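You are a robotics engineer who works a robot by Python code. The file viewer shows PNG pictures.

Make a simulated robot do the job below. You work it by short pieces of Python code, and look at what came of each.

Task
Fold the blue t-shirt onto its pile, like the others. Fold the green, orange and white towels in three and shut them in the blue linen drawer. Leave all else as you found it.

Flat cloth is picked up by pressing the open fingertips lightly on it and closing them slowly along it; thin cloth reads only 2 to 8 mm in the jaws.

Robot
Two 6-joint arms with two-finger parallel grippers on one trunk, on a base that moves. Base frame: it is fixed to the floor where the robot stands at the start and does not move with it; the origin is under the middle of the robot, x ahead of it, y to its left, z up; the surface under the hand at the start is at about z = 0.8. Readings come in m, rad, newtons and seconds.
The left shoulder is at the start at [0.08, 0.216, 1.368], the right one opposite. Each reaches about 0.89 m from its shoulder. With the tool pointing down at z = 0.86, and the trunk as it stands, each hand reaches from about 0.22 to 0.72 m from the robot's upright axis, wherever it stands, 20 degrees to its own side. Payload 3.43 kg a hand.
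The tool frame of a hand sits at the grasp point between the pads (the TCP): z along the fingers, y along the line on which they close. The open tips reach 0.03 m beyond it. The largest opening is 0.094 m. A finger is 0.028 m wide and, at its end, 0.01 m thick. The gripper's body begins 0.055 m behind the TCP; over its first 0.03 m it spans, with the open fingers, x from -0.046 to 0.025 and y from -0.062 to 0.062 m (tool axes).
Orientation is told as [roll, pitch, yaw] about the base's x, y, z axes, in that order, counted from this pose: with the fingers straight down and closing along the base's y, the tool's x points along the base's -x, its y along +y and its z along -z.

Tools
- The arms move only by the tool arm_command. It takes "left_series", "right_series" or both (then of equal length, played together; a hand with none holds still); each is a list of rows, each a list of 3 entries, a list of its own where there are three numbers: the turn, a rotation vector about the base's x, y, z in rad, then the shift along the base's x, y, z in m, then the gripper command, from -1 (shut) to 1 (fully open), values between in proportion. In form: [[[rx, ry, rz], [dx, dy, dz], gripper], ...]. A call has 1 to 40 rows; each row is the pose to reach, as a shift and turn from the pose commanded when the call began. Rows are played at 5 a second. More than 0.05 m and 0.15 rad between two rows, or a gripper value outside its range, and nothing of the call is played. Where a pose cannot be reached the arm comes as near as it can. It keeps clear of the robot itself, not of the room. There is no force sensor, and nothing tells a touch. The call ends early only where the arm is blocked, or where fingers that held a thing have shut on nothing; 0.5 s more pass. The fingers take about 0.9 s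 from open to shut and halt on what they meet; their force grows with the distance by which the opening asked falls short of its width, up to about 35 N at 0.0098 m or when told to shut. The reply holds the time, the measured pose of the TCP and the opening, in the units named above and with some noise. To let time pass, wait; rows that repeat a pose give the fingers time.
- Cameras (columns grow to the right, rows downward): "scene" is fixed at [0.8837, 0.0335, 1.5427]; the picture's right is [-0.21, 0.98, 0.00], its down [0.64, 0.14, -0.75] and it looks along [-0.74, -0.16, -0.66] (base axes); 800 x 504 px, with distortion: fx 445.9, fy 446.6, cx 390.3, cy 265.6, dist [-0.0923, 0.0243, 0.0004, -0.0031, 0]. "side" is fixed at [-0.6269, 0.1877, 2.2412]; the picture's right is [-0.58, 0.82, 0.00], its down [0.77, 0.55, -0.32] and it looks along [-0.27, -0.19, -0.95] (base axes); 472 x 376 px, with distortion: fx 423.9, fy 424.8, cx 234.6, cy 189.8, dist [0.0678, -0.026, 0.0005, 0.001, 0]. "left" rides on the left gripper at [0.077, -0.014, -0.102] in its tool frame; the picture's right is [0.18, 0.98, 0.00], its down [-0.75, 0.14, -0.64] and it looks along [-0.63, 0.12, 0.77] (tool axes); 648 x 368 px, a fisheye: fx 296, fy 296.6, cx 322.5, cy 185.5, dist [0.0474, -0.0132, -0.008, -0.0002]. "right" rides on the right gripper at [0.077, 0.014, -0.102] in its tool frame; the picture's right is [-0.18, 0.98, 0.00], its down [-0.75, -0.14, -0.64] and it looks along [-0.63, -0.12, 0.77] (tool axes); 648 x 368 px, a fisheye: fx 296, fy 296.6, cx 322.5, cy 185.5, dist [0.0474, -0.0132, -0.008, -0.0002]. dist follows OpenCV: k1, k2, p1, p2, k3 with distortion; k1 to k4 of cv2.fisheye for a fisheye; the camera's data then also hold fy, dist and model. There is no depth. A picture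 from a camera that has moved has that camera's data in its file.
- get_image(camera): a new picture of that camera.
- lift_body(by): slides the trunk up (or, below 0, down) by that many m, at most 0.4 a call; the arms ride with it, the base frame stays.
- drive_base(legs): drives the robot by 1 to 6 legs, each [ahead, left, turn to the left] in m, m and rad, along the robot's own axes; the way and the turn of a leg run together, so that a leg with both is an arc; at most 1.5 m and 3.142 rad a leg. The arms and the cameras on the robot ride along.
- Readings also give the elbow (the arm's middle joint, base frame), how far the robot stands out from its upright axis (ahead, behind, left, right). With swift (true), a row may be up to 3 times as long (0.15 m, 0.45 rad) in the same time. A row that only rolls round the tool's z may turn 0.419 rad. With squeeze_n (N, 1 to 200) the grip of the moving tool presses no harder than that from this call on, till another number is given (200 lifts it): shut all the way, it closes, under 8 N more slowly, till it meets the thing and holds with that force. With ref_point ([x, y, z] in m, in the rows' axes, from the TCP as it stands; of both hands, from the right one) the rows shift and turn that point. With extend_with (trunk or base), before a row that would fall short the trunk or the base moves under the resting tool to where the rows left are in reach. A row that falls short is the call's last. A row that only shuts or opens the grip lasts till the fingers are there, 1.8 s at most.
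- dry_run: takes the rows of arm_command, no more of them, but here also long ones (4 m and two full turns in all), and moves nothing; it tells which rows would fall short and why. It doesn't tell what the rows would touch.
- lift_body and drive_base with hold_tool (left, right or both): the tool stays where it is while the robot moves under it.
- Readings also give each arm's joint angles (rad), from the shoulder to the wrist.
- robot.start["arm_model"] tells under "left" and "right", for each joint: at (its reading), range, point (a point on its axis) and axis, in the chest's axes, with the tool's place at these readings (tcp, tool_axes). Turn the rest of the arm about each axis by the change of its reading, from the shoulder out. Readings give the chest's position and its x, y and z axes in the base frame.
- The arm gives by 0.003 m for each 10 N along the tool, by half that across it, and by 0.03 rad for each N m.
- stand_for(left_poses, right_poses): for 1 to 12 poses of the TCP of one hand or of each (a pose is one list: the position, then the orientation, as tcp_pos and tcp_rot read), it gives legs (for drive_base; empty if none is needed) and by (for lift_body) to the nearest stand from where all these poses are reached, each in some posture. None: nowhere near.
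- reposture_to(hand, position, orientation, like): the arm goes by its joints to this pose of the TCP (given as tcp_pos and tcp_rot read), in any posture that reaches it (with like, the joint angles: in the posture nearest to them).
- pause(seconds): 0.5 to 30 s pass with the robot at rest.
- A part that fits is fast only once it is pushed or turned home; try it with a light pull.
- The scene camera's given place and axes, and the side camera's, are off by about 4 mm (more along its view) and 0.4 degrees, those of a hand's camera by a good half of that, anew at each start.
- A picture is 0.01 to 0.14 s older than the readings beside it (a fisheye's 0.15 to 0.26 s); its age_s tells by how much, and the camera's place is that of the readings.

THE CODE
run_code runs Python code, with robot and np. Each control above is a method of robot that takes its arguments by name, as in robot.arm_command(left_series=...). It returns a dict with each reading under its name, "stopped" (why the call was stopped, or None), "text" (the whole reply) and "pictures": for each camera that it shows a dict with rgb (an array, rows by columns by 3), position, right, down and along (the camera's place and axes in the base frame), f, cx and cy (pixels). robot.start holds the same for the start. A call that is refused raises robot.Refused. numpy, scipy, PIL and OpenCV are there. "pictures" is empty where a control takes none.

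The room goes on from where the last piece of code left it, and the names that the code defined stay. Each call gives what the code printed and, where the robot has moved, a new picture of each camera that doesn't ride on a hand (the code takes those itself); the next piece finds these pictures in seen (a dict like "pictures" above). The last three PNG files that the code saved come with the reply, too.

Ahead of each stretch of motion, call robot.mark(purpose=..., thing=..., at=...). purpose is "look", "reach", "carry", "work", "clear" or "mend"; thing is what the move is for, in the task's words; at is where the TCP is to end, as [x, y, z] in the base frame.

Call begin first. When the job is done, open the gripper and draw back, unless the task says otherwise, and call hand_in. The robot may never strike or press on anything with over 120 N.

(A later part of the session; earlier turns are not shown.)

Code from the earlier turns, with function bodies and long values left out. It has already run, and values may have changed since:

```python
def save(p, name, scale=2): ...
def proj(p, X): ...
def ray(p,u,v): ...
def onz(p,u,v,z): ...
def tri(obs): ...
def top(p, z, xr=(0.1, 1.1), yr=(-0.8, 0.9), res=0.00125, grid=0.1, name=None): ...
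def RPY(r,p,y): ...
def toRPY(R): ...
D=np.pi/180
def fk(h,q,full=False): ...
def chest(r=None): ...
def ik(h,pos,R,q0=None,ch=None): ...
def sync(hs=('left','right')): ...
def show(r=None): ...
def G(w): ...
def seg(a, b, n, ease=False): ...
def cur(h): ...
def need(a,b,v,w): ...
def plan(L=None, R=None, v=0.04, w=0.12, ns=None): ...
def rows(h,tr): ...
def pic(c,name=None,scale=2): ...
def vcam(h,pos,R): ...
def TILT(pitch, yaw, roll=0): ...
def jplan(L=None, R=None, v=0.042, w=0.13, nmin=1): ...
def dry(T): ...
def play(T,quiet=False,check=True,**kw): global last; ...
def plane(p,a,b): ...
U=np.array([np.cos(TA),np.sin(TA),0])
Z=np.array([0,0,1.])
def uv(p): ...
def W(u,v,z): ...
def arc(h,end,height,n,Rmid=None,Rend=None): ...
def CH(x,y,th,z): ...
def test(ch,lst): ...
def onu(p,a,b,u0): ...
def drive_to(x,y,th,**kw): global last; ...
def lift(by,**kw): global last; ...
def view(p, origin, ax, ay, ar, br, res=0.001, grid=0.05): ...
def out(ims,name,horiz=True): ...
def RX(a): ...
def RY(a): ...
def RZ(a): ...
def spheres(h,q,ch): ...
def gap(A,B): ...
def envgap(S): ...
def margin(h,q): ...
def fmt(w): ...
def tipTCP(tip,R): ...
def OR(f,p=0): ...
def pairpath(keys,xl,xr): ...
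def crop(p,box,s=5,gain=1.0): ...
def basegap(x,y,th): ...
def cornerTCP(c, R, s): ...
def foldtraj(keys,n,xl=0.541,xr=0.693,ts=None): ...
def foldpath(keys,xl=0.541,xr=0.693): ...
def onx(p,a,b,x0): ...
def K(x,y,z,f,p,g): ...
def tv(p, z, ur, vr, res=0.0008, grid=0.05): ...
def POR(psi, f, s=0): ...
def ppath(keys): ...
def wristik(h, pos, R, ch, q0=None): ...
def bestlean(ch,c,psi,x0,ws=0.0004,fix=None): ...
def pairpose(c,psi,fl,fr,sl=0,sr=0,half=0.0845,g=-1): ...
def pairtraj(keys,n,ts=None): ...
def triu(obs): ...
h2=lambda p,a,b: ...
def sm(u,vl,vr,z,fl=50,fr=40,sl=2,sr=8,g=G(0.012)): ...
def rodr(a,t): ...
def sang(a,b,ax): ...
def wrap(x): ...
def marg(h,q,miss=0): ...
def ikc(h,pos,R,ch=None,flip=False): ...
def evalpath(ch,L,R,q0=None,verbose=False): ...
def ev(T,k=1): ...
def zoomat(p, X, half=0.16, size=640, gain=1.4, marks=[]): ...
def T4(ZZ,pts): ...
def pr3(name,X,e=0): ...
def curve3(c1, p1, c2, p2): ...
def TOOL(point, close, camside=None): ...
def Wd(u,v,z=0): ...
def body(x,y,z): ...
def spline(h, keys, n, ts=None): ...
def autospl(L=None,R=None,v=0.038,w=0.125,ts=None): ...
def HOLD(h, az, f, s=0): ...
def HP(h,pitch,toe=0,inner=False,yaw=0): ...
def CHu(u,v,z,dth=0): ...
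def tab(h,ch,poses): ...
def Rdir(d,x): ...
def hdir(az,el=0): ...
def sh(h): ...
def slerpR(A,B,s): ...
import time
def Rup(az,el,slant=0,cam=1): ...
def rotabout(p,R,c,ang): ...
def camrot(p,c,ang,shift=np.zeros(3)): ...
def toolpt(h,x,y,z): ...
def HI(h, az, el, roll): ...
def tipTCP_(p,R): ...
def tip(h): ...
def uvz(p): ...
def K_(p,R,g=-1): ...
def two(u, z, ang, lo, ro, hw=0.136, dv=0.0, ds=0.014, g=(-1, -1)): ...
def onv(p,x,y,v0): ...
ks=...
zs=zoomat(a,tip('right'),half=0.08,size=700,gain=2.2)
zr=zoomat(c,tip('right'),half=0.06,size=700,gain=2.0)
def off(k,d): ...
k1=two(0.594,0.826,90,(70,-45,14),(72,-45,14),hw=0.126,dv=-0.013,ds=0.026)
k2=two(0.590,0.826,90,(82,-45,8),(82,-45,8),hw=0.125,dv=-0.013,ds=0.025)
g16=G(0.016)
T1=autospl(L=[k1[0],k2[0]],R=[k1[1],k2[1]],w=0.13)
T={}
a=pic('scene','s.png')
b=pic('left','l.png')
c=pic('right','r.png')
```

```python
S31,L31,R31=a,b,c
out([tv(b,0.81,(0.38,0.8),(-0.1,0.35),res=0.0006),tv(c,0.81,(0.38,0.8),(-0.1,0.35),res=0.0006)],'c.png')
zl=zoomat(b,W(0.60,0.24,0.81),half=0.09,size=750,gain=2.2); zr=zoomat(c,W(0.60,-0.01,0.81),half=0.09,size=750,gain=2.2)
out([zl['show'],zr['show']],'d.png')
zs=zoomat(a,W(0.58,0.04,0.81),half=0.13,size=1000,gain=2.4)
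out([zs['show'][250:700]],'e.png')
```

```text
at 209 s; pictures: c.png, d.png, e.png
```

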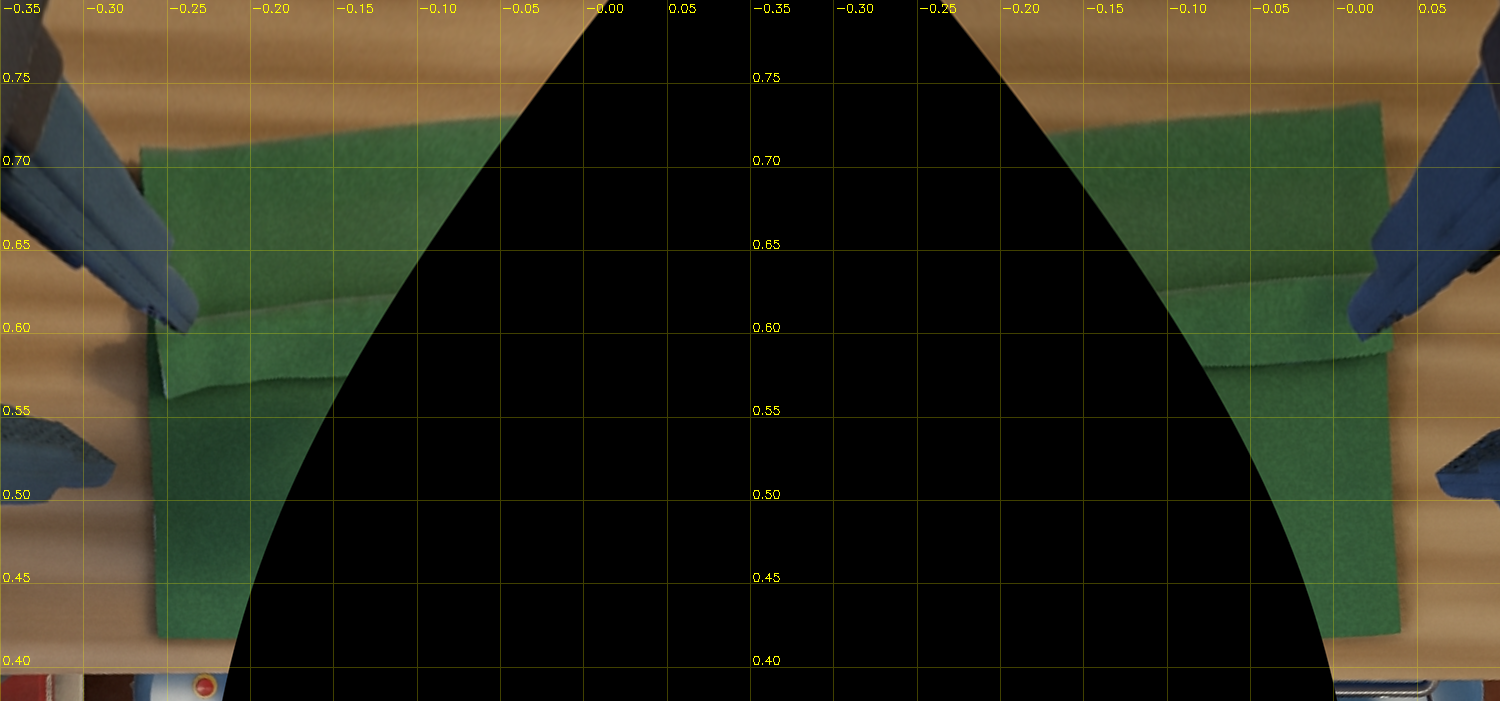

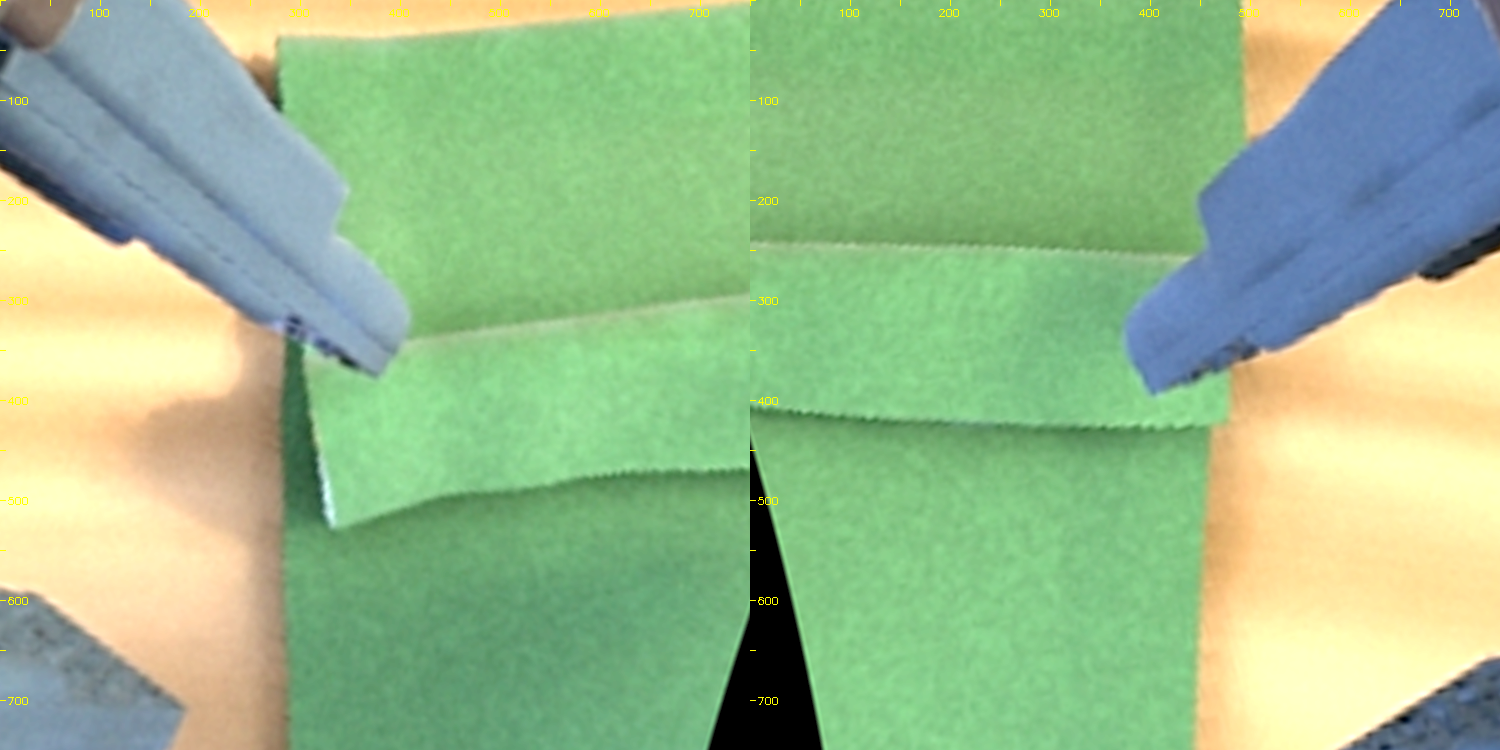

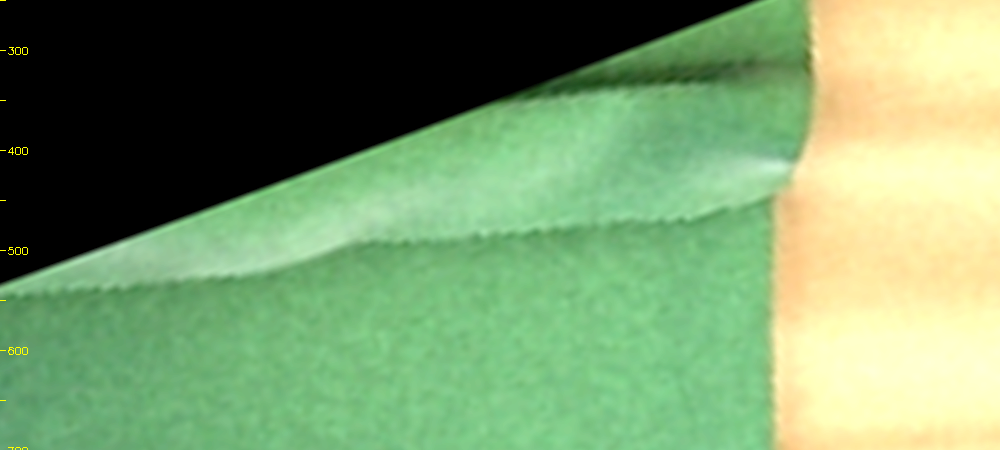

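```python
for z in (0.81,0.815,0.82,0.825,0.83):
    print(z,'scene crest',uvz(onz(zs,600,345,z)),'foot',uvz(onz(zs,600,325,z)),'edge',uvz(onz(zs,600,476,z)),'| right crest',uvz(onz(zr,250,247,z)),'edge',uvz(onz(zr,250,424,z)))
print(triu([(a,750/2,784/2),(c,329/2,120/2)]),triu([(a,1062/2,868/2),(b,969/2,118/2)]))
for z in (0.803,):
    print(uvz(onz(c,329/2,120/2,z)),uvz(onz(b,969/2,118/2,z)),uvz(onz(a,375,392,z)),uvz(onz(a,531,434,z)))
print(uvz(onz(b,417/2,328/2,0.812)),uvz(onz(c,920/2,311/2,0.812)))
```

```text
0.81 scene crest [0.621 0.014 0.81 ] foot [0.626 0.014 0.81 ] edge [0.585 0.014 0.81 ] | right crest [0.633 0.026 0.81 ] edge [0.583 0.017 0.81 ]
0.815 scene crest [0.623 0.015 0.815] foot [0.628 0.015 0.815] edge [0.587 0.014 0.815] | right crest [0.63  0.025 0.815] edge [0.581 0.016 0.815]
0.82 scene crest [0.624 0.016 0.82 ] foot [0.63  0.016 0.82 ] edge [0.589 0.015 0.82 ] | right crest [0.626 0.024 0.82 ] edge [0.578 0.016 0.82 ]
0.825 scene crest [0.626 0.017 0.825] foot [0.632 0.017 0.825] edge [0.591 0.016 0.825] | right crest [0.623 0.023 0.825] edge [0.576 0.015 0.825]
0.83 scene crest [0.628 0.018 0.83 ] foot [0.633 0.018 0.83 ] edge [0.593 0.017 0.83 ] | right crest [0.619 0.022 0.83 ] edge [0.573 0.014 0.83 ]
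(array([ 0.4193, -0.042 ,  0.7919]), array([ 0.6, -0.1,  0.2,  1.3])) (array([0.4159, 0.2566, 0.7981]), array([-0. , -0. ,  0. ,  0.1]))
[ 0.421 -0.04   0.803] [0.417 0.256 0.803] [ 0.426 -0.04   0.803] [0.419 0.256 0.803]
[0.708 0.265 0.812] [ 0.737 -0.027  0.812]
at 209 s; pictures: none, as the robot has not moved
```

```python
def pinchpose(h,edge,v,w,win=0.042,pitch=4,zin=0.8015,sgn=1):
    # inner pad tip fixed win inside the edge (sgn=+1: cloth lies toward +u), at height zin
    R=HP(h,sgn*pitch,0,True); n=(U*np.cos(pitch*D)*sgn+Z*np.sin(pitch*D))
    P=W(edge+sgn*win,v,zin)
    return (P-n*w/2-0.03*R[:,2],R,G(w))
EDG={'left':(0.417,0.256-0.017),'right':(0.4215,-0.040+0.017)}
kk={}
for h in ('left','right'):
    k=pinchpose(h,*EDG[h],0.048,zin=0.8025)
    kk[h]=[(k[0]+Z*0.06+U*0.015,slerpR(cur(h)[1],k[1],0.8),G(0.048)),(k[0]+Z*0.018,k[1],G(0.048))]
T=autospl(L=kk['left'],R=kk['right'],v=0.032); print(ev(T))
for h in ('left','right'):
    sg=1 if h=='left' else -1
    tab(h,chest(),[(n,tipTCP_(W(u,0.115+sg*0.131,z),HP(h,p,toe,True)),HP(h,p,toe,True)) for n,u,z,p,toe in [('press',0.44,0.80,4,0),('top',0.55,0.90,10,8),('end',0.68,0.83,-10,10),('end',0.68,0.83,-20,10)]])
robot.mark(purpose='reach',thing='near corners of the green towel',at=kk['right'][-1][0].tolist())
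play(T); time.sleep(0.2)
a=pic('scene'); b=pic('left','l.png'); c=pic('right','r.png')
```

```text
6 rows err 0.000 marg 0.35 gap 0.058 env 0.096 table
  press    [-0.09 -0.39  0.    1.84 -0.01 -1.38  1.67] miss 0.000 marg 0.62 env 0.077 table | flip [ 3.13  1.38 -1.48] -0.27
  top      [ 0.05 -0.17  0.    1.96  0.15 -1.63  1.53] miss 0.000 marg 0.38 env 0.171 table | flip [-2.99  1.63 -1.61] -0.13
  end      [ 0.05  0.48  0.    0.91  0.17 -1.57  1.53] miss 0.000 marg 0.44 env 0.100 table | flip [-2.97  1.57 -1.61] -0.11
  end      [ 0.05  0.74  0.    0.4   0.16 -1.49  1.52] miss 0.000 marg 0.05 env 0.089 table | flip [-2.98  1.49 -1.62] -0.12
  press    [-0.62 -0.25  0.    1.74 -0.04 -1.43  2.19] miss 0.000 marg 0.35 env 0.077 table | flip [ 3.1   1.43 -0.95] -0.24
  top      [-0.38 -0.1   0.    1.9   0.07 -1.58  1.94] miss 0.000 marg 0.42 env 0.171 table | flip [-3.08  1.58 -1.2 ] -0.21
  end      [-0.22  0.54  0.    0.8   0.21 -1.48  1.76] miss 0.000 marg 0.45 env 0.100 table | flip [-2.93  1.48 -1.38] -0.07
  end      [-0.2   0.82  0.    0.25  0.24 -1.39  1.72] miss 0.008 marg -0.18 env 0.094 table | flip [-2.9   1.39 -1.43] -0.18
t 210.9 stopped None base [0.1401, 0.0366, -0.132] chest z 1.4579
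  left [0.4591, 0.1821, 0.8488] [-3.8  0.1 82.4] w 0.048 q [-0.122, -0.41, 0.0, 1.918, -0.007, -1.44, 1.696] err [-0.9  0.5  0. ]
  right [0.4299, -0.0788, 0.8491] [  4.1  -0.1 -97. ] w 0.048 q [-0.606, -0.278, 0.0, 1.822, -0.042, -1.485, 2.168] err [-1.  -0.   0.3]
at 211 s; pictures: scene, side, l.png, r.png
```

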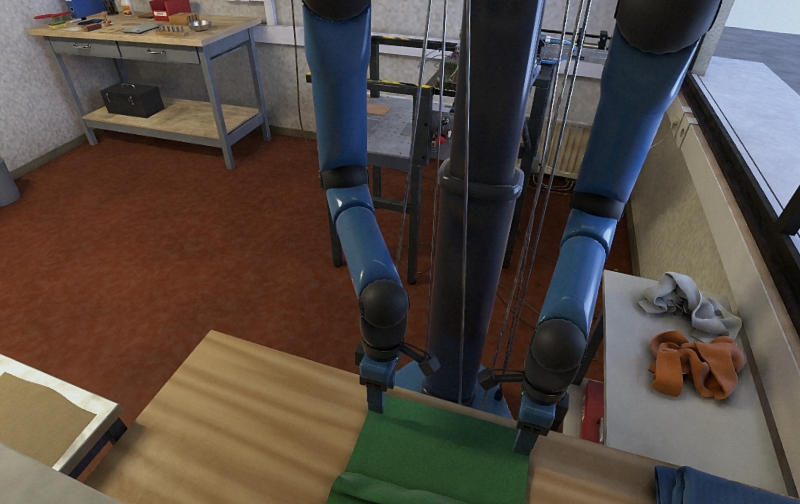

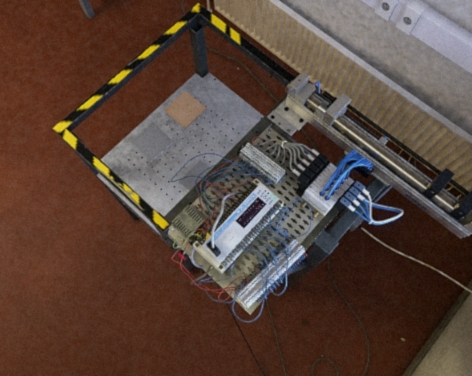

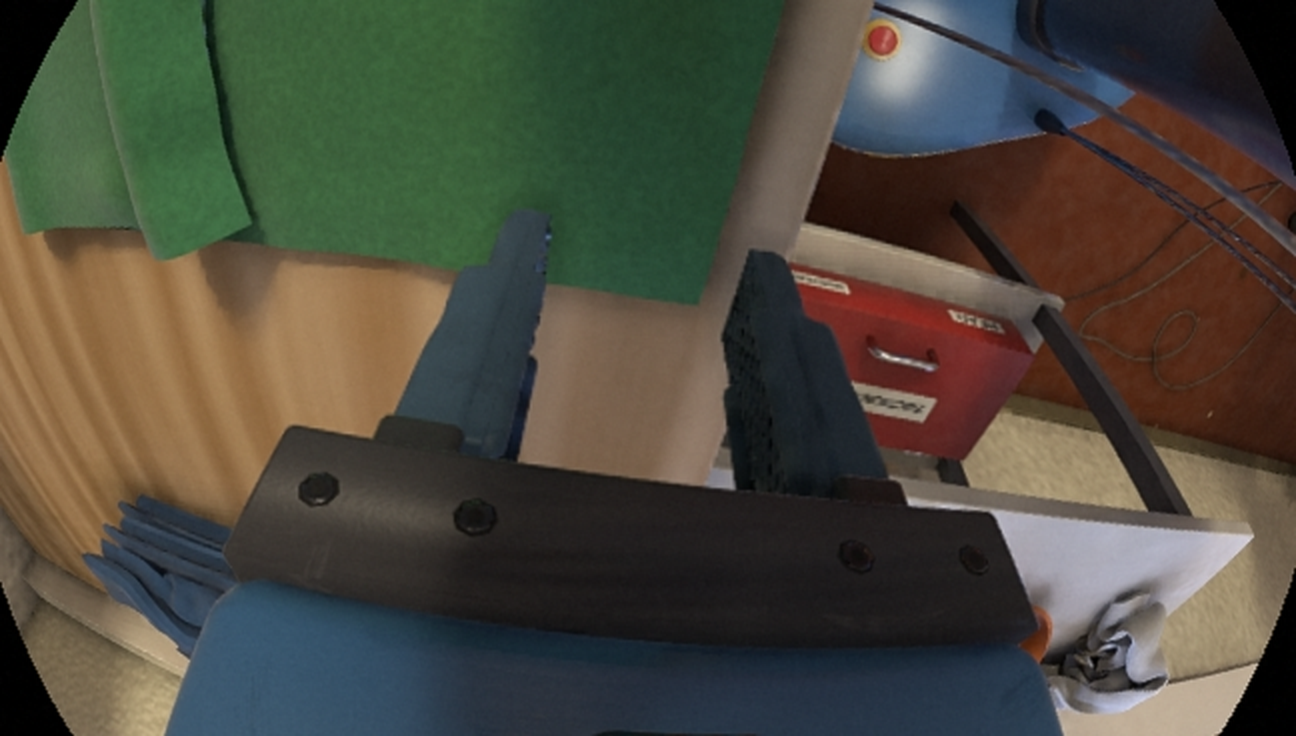

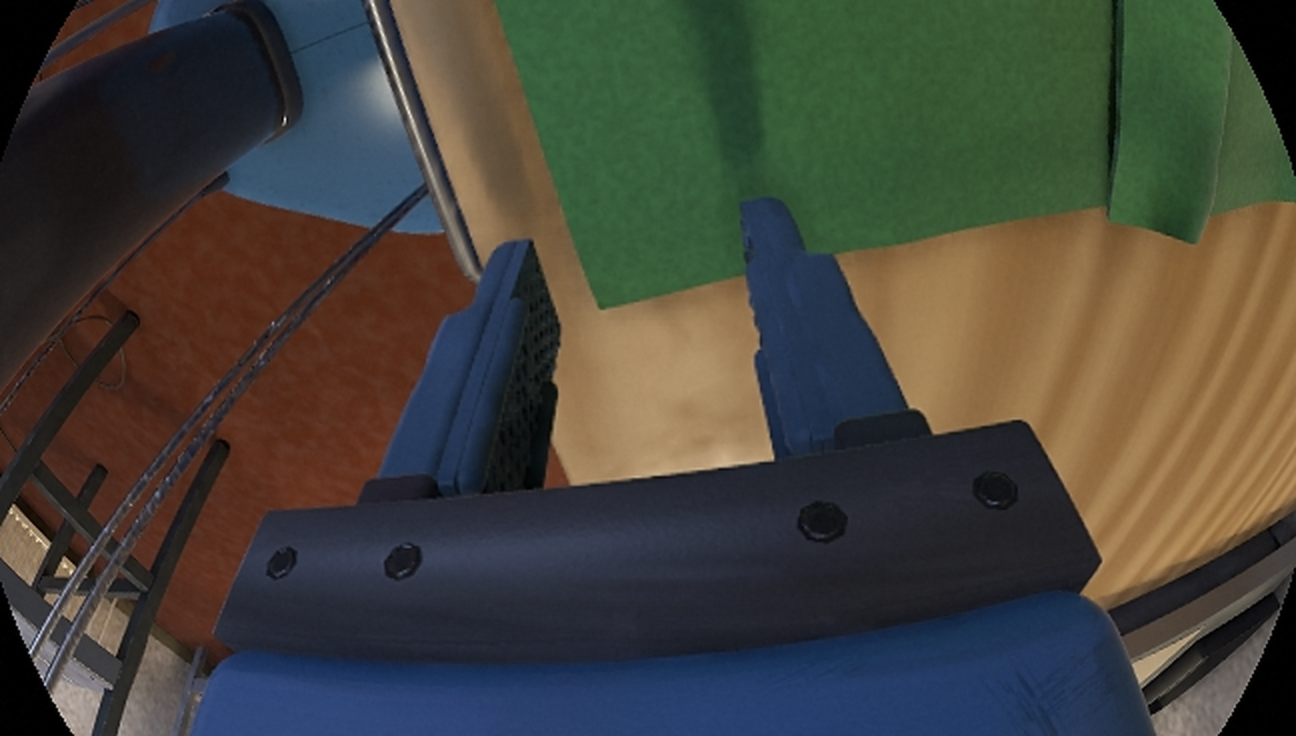

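```python
S32,L32,R32=a,b,c
print('corners',uvz(onz(b,700/2,304/2,0.803)),uvz(onz(c,602/2,309/2,0.803)))
print(triu([(b,700/2,304/2),(L31,969/2,118/2)]),triu([(c,602/2,309/2),(R31,329/2,120/2)]))
print('hem corners',triu([(b,251/2,223/2),(L31,637/2,209/2)]),triu([(c,1111/2,220/2),(R31,711/2,237/2)]))
print('crest',[uvz(onv(b,160/2,260/2,v0)) for v0 in (0.255,0.263)],[uvz(onv(c,1197/2,243/2,v0)) for v0 in (-0.028,-0.034)])
print('fold',triu([(b,27/2,233/2),(L31,417/2,328/2)]))
zl=zoomat(b,W(0.60,0.24,0.81),half=0.07,size=700,gain=2.2); zr=zoomat(c,W(0.60,-0.01,0.81),half=0.07,size=700,gain=2.2)
out([zl['show'],zr['show']],'d.png')
```

```text
corners [0.416 0.256 0.803] [ 0.423 -0.042  0.803]
(array([0.4161, 0.2563, 0.8019]), array([-0.8, -0.3,  0.7, -0.1])) (array([ 0.4225, -0.0402,  0.8059]), array([-1.9,  0.7,  1.5,  0.3]))
hem corners (array([0.5608, 0.2507, 0.8078]), array([-0.8, -0.5,  0.7,  0.2])) (array([ 0.5918, -0.0345,  0.8116]), array([-1.7,  1. ,  1.5, -0.4]))
crest [array([0.584, 0.255, 0.83 ]), array([0.596, 0.263, 0.819])] [array([ 0.607, -0.028,  0.84 ]), array([ 0.619, -0.034,  0.831])]
fold (array([0.7103, 0.268 , 0.8066]), array([-2.5, -1.4,  2.5,  0.9]))
at 211 s; pictures: d.png
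```

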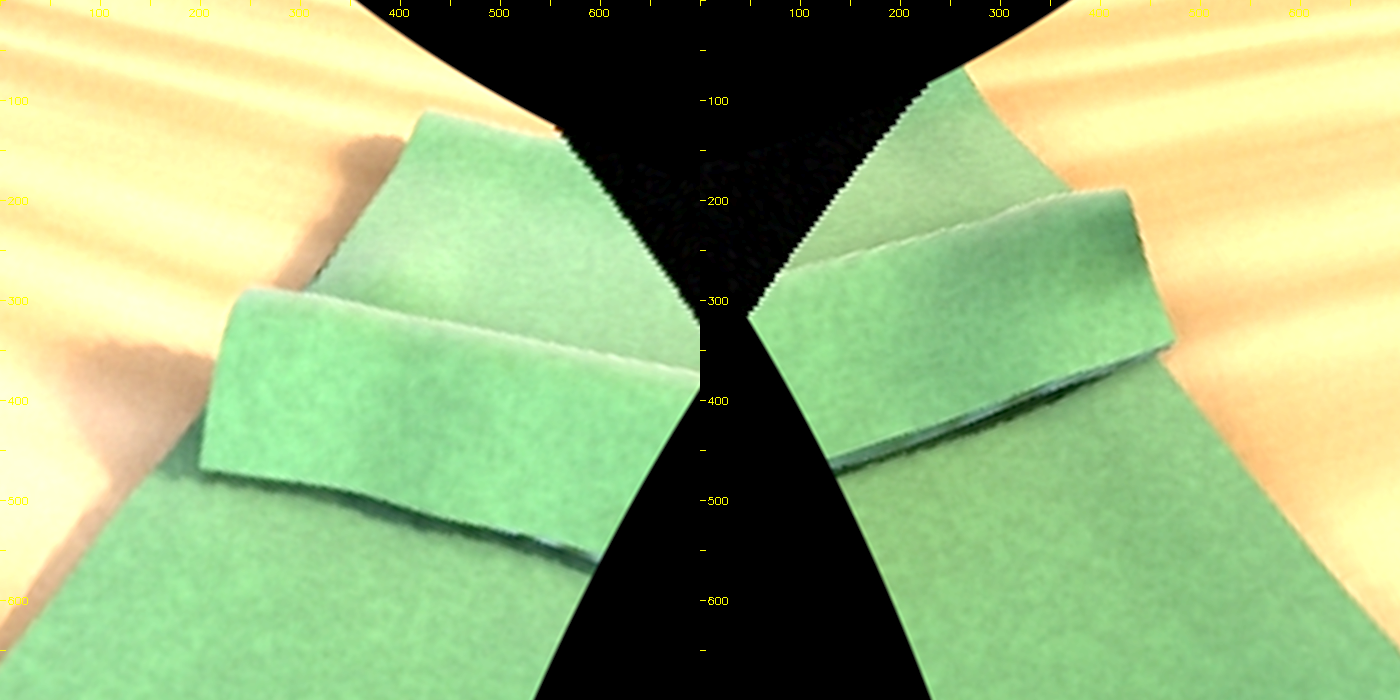

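```python
def straddle(h,un,v,w,zn=0.8026,dz=0.0037):
    pt=np.degrees(np.arcsin(dz/w)); R=HP(h,pt,0,True); n=U*np.cos(pt*D)+Z*np.sin(pt*D)
    return (W(un,v,zn)+n*w/2-0.03*R[:,2],R,G(w))
SP={'left':(0.556,0.228,0.092),'right':(0.580,-0.010,0.084)}
kk={}
for h in SP:
    un,v_,w1=SP[h]; k=straddle(h,un,v_,0.062)
    kk[h]=[(cur(h)[0]*0.55+k[0]*0.45+Z*0.028,k[1],G(0.06)),(k[0]+Z*0.036-U*0.008,k[1],k[2]),(k[0]+Z*0.012,k[1],k[2])]
T=autospl(L=kk['left'],R=kk['right'],v=0.032)
for h in SP:
    un,v_,w1=SP[h]; k=straddle(h,un,v_,0.062)
    T[h]+=[(k[0]+Z*0.003,k[1],k[2]),k]
    ws=np.linspace(0.062,w1,5)[1:]
    # the jaws lag the arm a little, so the opening leads by half a row
    for i,w_ in enumerate(ws):
        q_=straddle(h,un,v_,w_-0.5*(ws[1]-ws[0])); T[h].append((q_[0],q_[1],G(w_)))
    e=straddle(h,un,v_,w1); T[h]+=[e,(e[0]+Z*0.012,e[1],e[2])]
    kp=pinchpose(h,*EDG[h],0.048,zin=0.8025)
    for s_,dz_ in [(0.08,0.032),(0.32,0.042),(0.6,0.04),(0.86,0.03),(1.0,0.018)]:
        T[h].append((e[0]+(kp[0]-e[0])*s_+Z*dz_,kp[1],G(w1+(0.048-w1)*min(1,s_*1.3))))
print(ev(T))
robot.mark(purpose='mend',thing='green towel: smooth the ridge in the flap',at=straddle('right',0.58,-0.01,0.084)[0].tolist())
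play(T); time.sleep(0.2)
a=pic('scene'); b=pic('left','l.png'); c=pic('right','r.png')
```

```text
20 rows err 0.000 marg 0.37 gap 0.036 env 0.082 table
Traceback (most recent call last):
  File "code125", line 23, in <module>
    play(T); time.sleep(0.2)
    ~~~~^^^
  File "code7", line 9, in play
    r=robot.arm_command(**{h+'_series':rows(h,T[h][i:i+40]) for h in T},**kw); last=r
Refused: row 18 steps farther than a row can; nothing moved
at 211 s; pictures: scene, side
```

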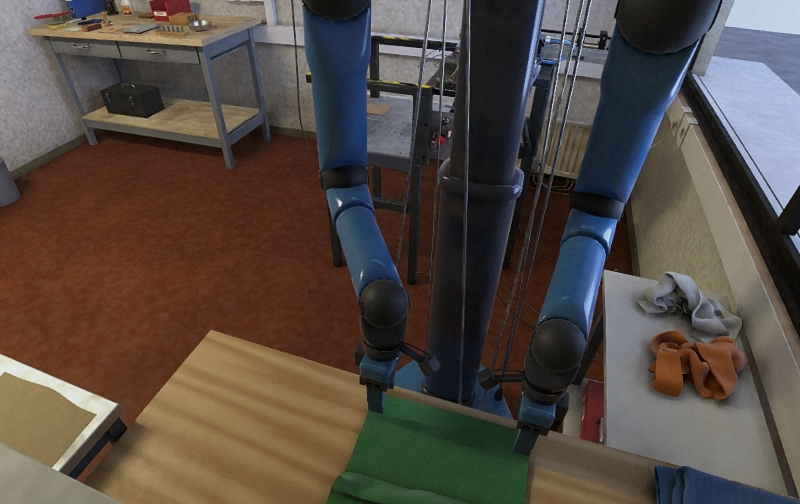

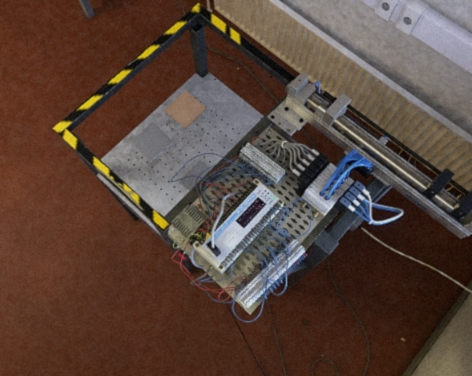

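```python
T={h:T[h][:-4] for h in T}
print(ev(T))
robot.mark(purpose='mend',thing='green towel: smooth the ridge in the flap',at=T['right'][-1][0].tolist())
play(T); time.sleep(0.2)
a=pic('scene'); b=pic('left','l.png'); c=pic('right','r.png')
out([tv(b,0.807,(0.38,0.8),(0.1,0.35),res=0.0006),tv(c,0.807,(0.38,0.8),(-0.12,0.13),res=0.0006)],'c.png')
```

```text
16 rows err 0.000 marg 0.42 gap 0.036 env 0.082 table
t 215.0 stopped None base [0.1403, 0.0366, -0.132] chest z 1.4579
  left [0.6103, 0.1524, 0.8668] [-3.9 -0.1 82.5] w 0.0877 q [-0.096, 0.005, 0.0, 1.606, -0.009, -1.545, 1.67] err [-1.5  0.5  0.7]
  right [0.5981, -0.0889, 0.8671] [  3.9   0.  -97.4] w 0.0803 q [-0.394, 0.147, 0.0, 1.436, -0.026, -1.52, 1.96] err [-1.5 -0.4  1. ]
at 215 s; pictures: scene, side, l.png, r.png, c.png
```

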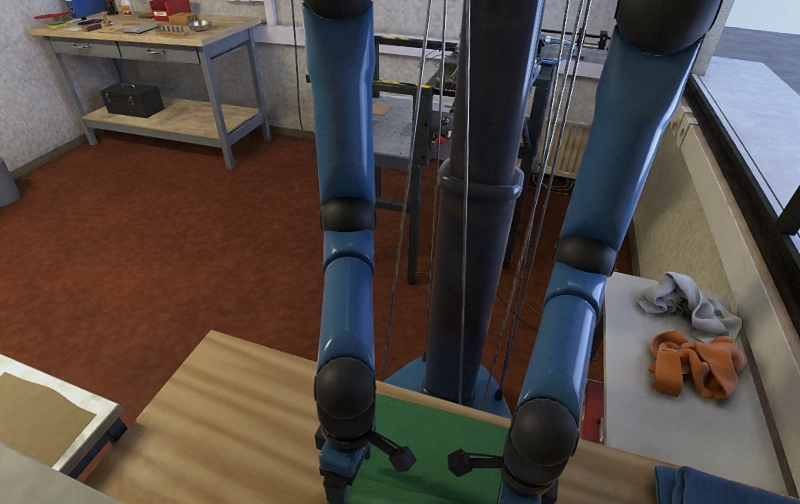

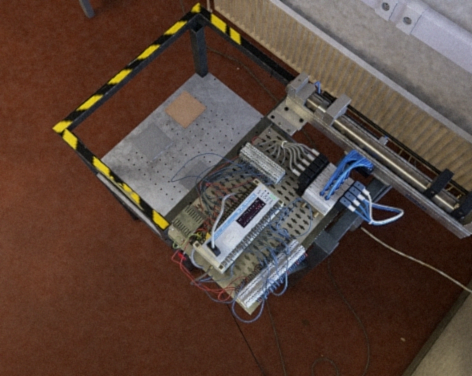

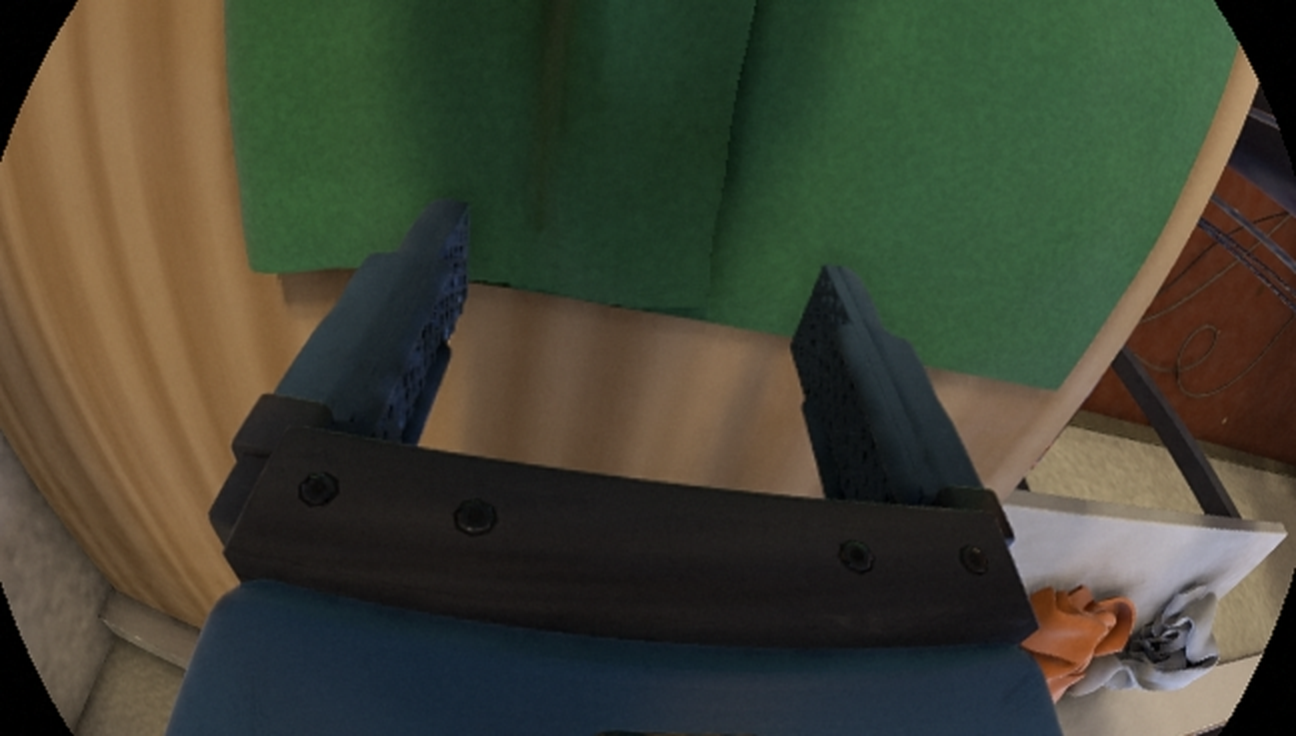

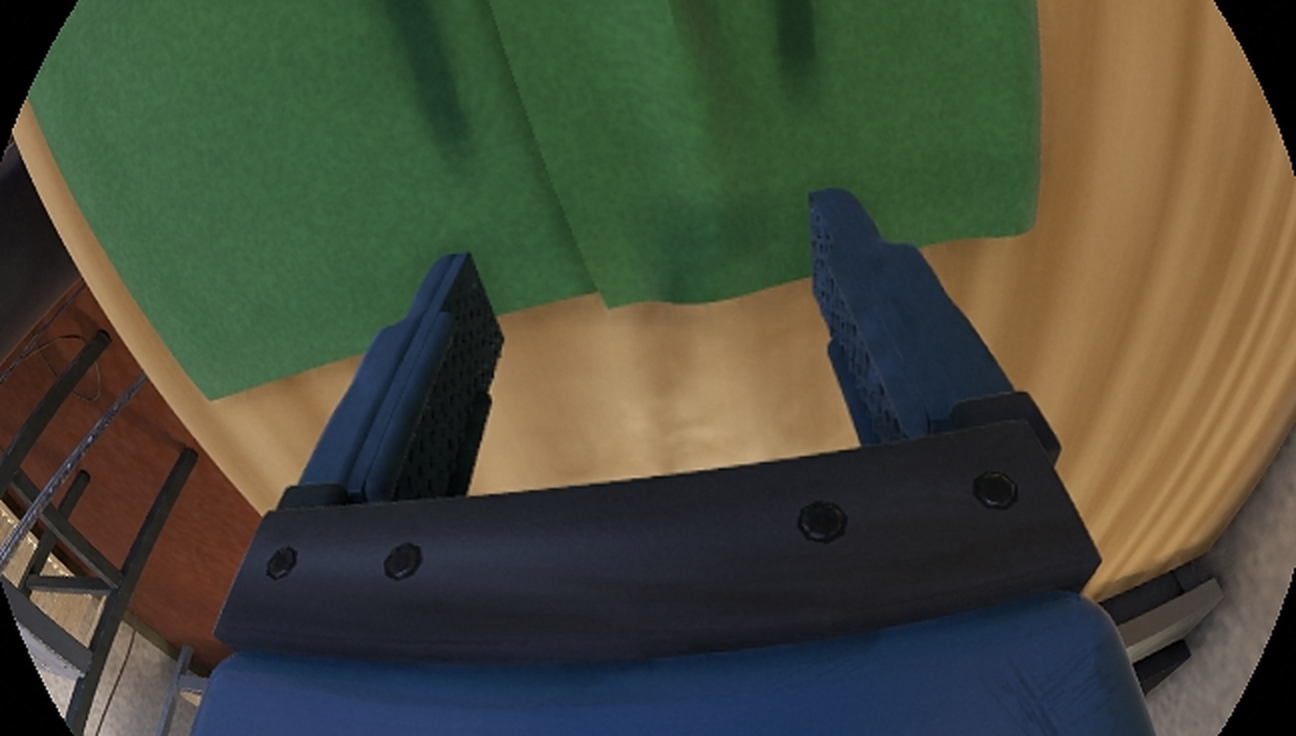

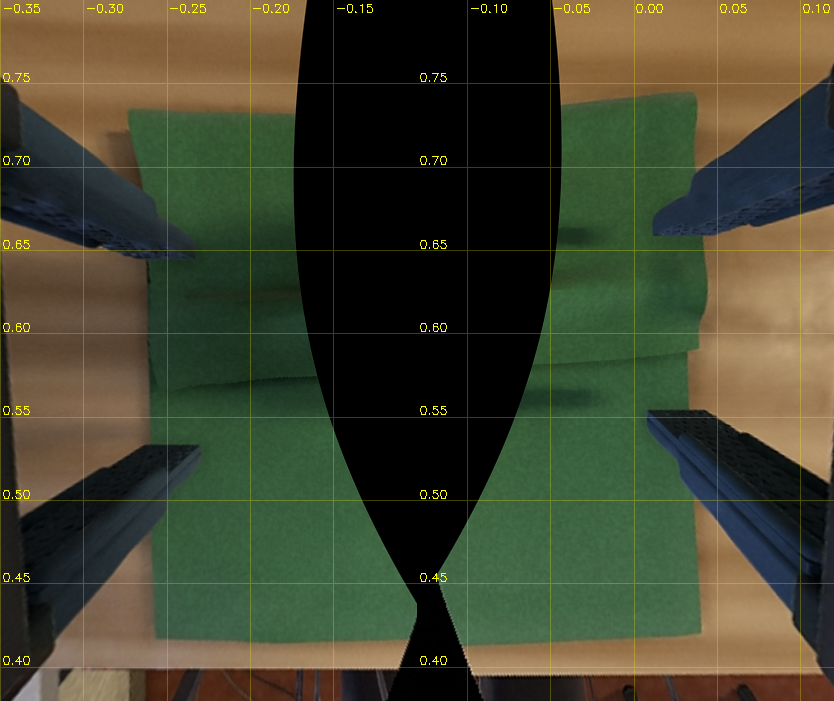

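```python
EDG={'left':(0.4165,0.256-0.017),'right':(0.4215,-0.040+0.017)}
def pinchrows(h,edge,v,w0=0.048,win=0.042,zin=0.8025,sgn=1,pitch=4,n=7):
    k=pinchpose(h,edge,v,w0,win,pitch,zin,sgn); r=[(k[0]+Z*0.004,k[1],k[2]),k]
    ws=np.linspace(w0,0.004,n+1)
    for i in range(1,n+1):
        q_=pinchpose(h,edge,v,ws[i]+0.4*(ws[0]-ws[1]),win,pitch,zin,sgn); r.append((q_[0],q_[1],G(ws[i]) if i<n else -1))
    q_=pinchpose(h,edge,v,0.006,win,pitch,zin,sgn); r+=[(q_[0],q_[1],-1)]
    return r
kk={}
for h in EDG:
    k=pinchpose(h,*EDG[h],0.048,zin=0.8025)
    kk[h]=[(k[0]+Z*0.036+U*0.03,k[1],G(0.05)),(k[0]+Z*0.016,k[1],G(0.048))]
T=autospl(L=kk['left'],R=kk['right'],v=0.034)
for h in EDG: T[h]+=pinchrows(h,*EDG[h])
print(ev(T))
robot.mark(purpose='reach',thing='near corners of the green towel',at=T['right'][-1][0].tolist())
play(T); time.sleep(0.2)
a=pic('scene','s.png'); b=pic('left','l.png'); c=pic('right','r.png')
```

```text
16 rows err 0.000 marg 0.37 gap 0.044 env 0.078 table
t 218.9 stopped None base [0.1401, 0.0365, -0.132] chest z 1.4579
  left [0.4791, 0.1787, 0.8345] [-4.   0.1 82.6] w 0.0047 q [-0.112, -0.346, 0.0, 1.826, -0.005, -1.41, 1.686] err [-1.2 -0.3  2.3]
  right [0.4502, -0.0815, 0.8338] [  4.2   0.1 -97.4] w 0.0047 q [-0.562, -0.223, 0.0, 1.728, -0.037, -1.442, 2.131] err [-1.5 -0.   1.6]
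at 219 s; pictures: scene, side, s.png, l.png, r.png
```

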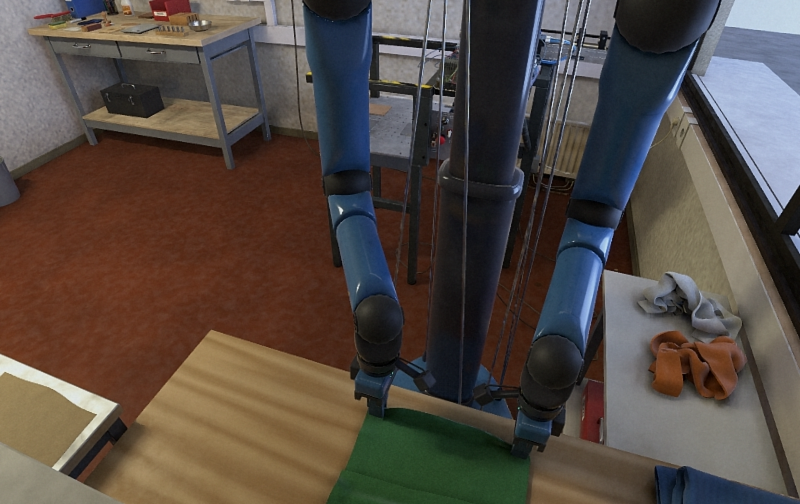

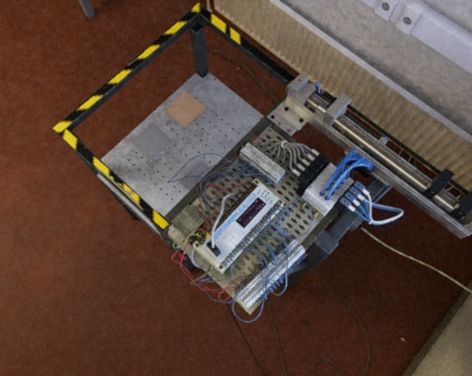

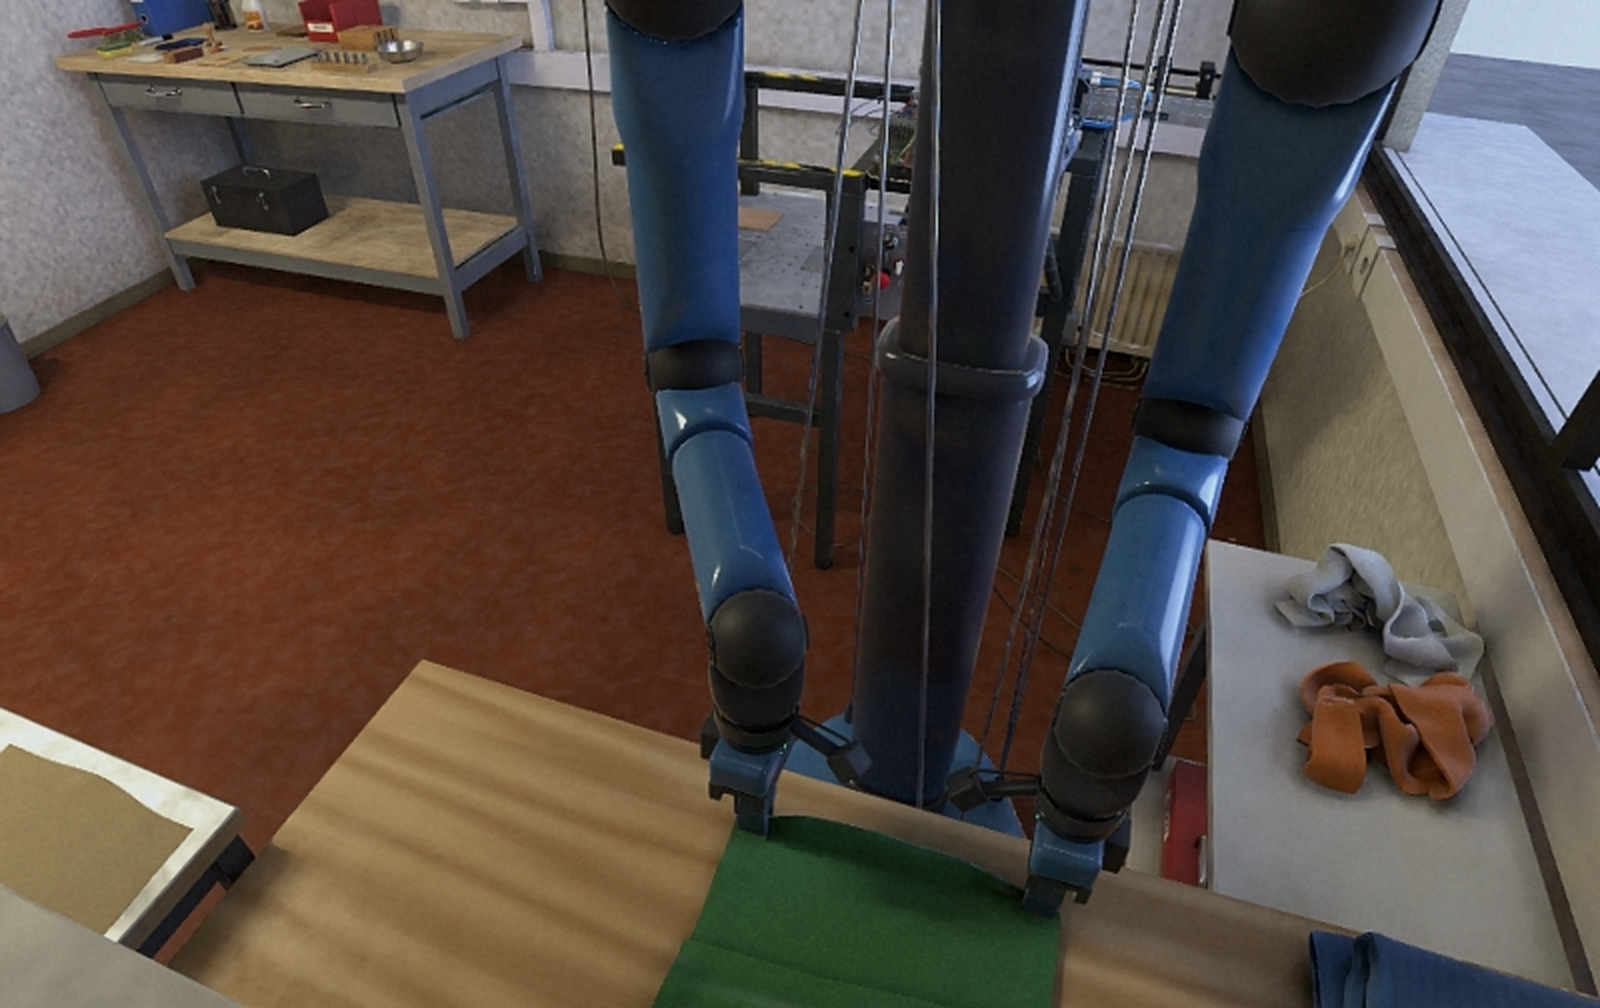

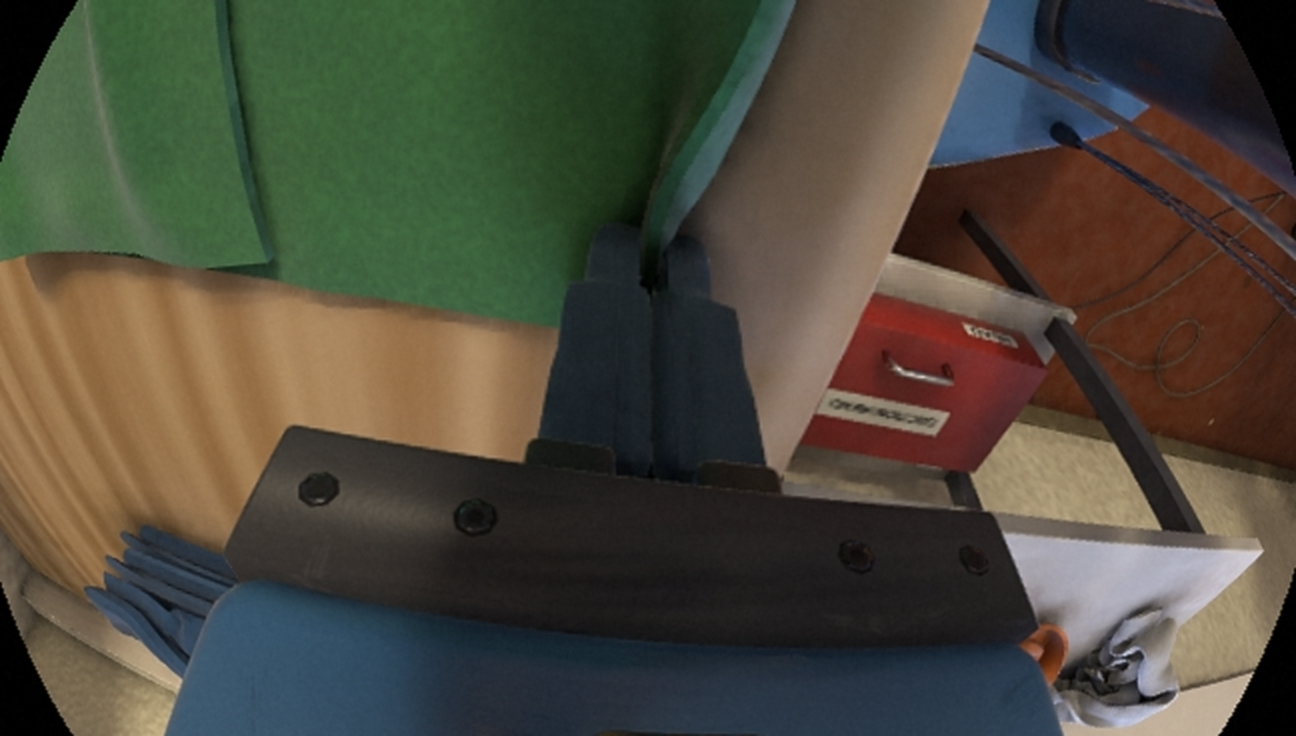

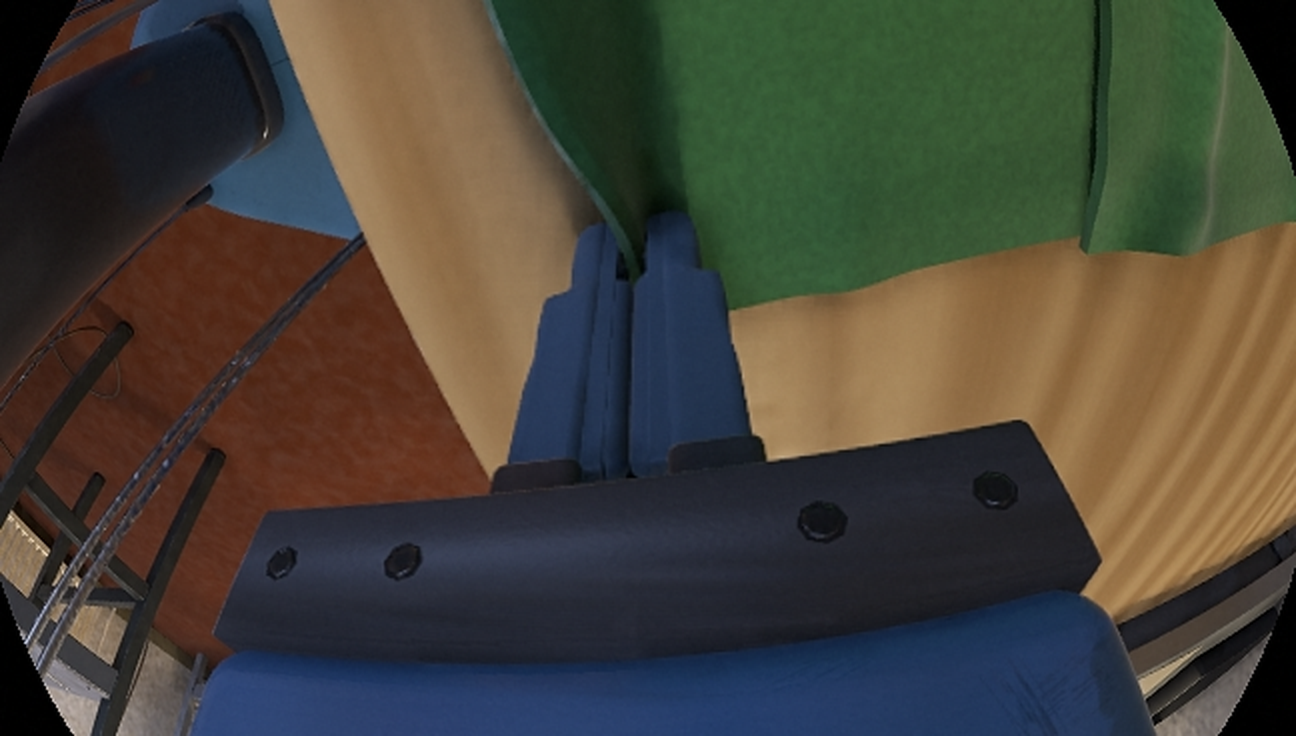

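```python
def foldarc(h,u1,v1,z1=0.824,H=0.08,p0=4,p1=-16,toe1=8,n=13):
    t0=tip(h); u0,v0=uv(t0); r=[]
    ss=np.linspace(0,1,n+1)[1:]; ss=0.75*ss+0.25*(3*ss**2-2*ss**3)
    for s in ss:
        an=np.pi*s; x=(1-np.cos(an))/2; x=0.85*x+0.15*s
        p=W(u0+(u1-u0)*x,v0+(v1-v0)*x,t0[2]+(z1-t0[2])*x+(H-0.01)*np.sin(an))
        R=HP(h,p0+(p1-p0)*s**1.6,toe1*s,True); r.append(K_(p,R))
    return r
T={'left':foldarc('left',0.660,0.246),'right':foldarc('right',0.677,-0.014)}
print(ev(T))
robot.mark(purpose='work',thing='green towel: fold the last third',at=T['right'][-1][0].tolist())
play(T); time.sleep(0.2)
a=pic('scene'); b=pic('left','l.png'); c=pic('right','r.png')
out([tv(b,0.812,(0.45,0.85),(0.1,0.35),res=0.0006),tv(c,0.812,(0.45,0.85),(-0.12,0.13),res=0.0006)],'c.png')
```

```text
13 rows err 0.000 marg 0.07 gap 0.061 env 0.089 table
t 222.1 stopped None base [0.1401, 0.0366, -0.132] chest z 1.4579
  left [0.6936, 0.1628, 0.8537] [15.8  7.6 84.6] w 0.0043 q [0.031, 0.499, 0.0, 0.841, 0.131, -1.618, 1.55] err [-1.1  0.2  1.1]
  right [0.6759, -0.1058, 0.8534] [-15.9   7.9 -99.3] w 0.0043 q [-0.227, 0.688, 0.0, 0.503, 0.199, -1.431, 1.756] err [-1.3 -0.1  0.8]
at 222 s; pictures: scene, side, l.png, r.png, c.png
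```

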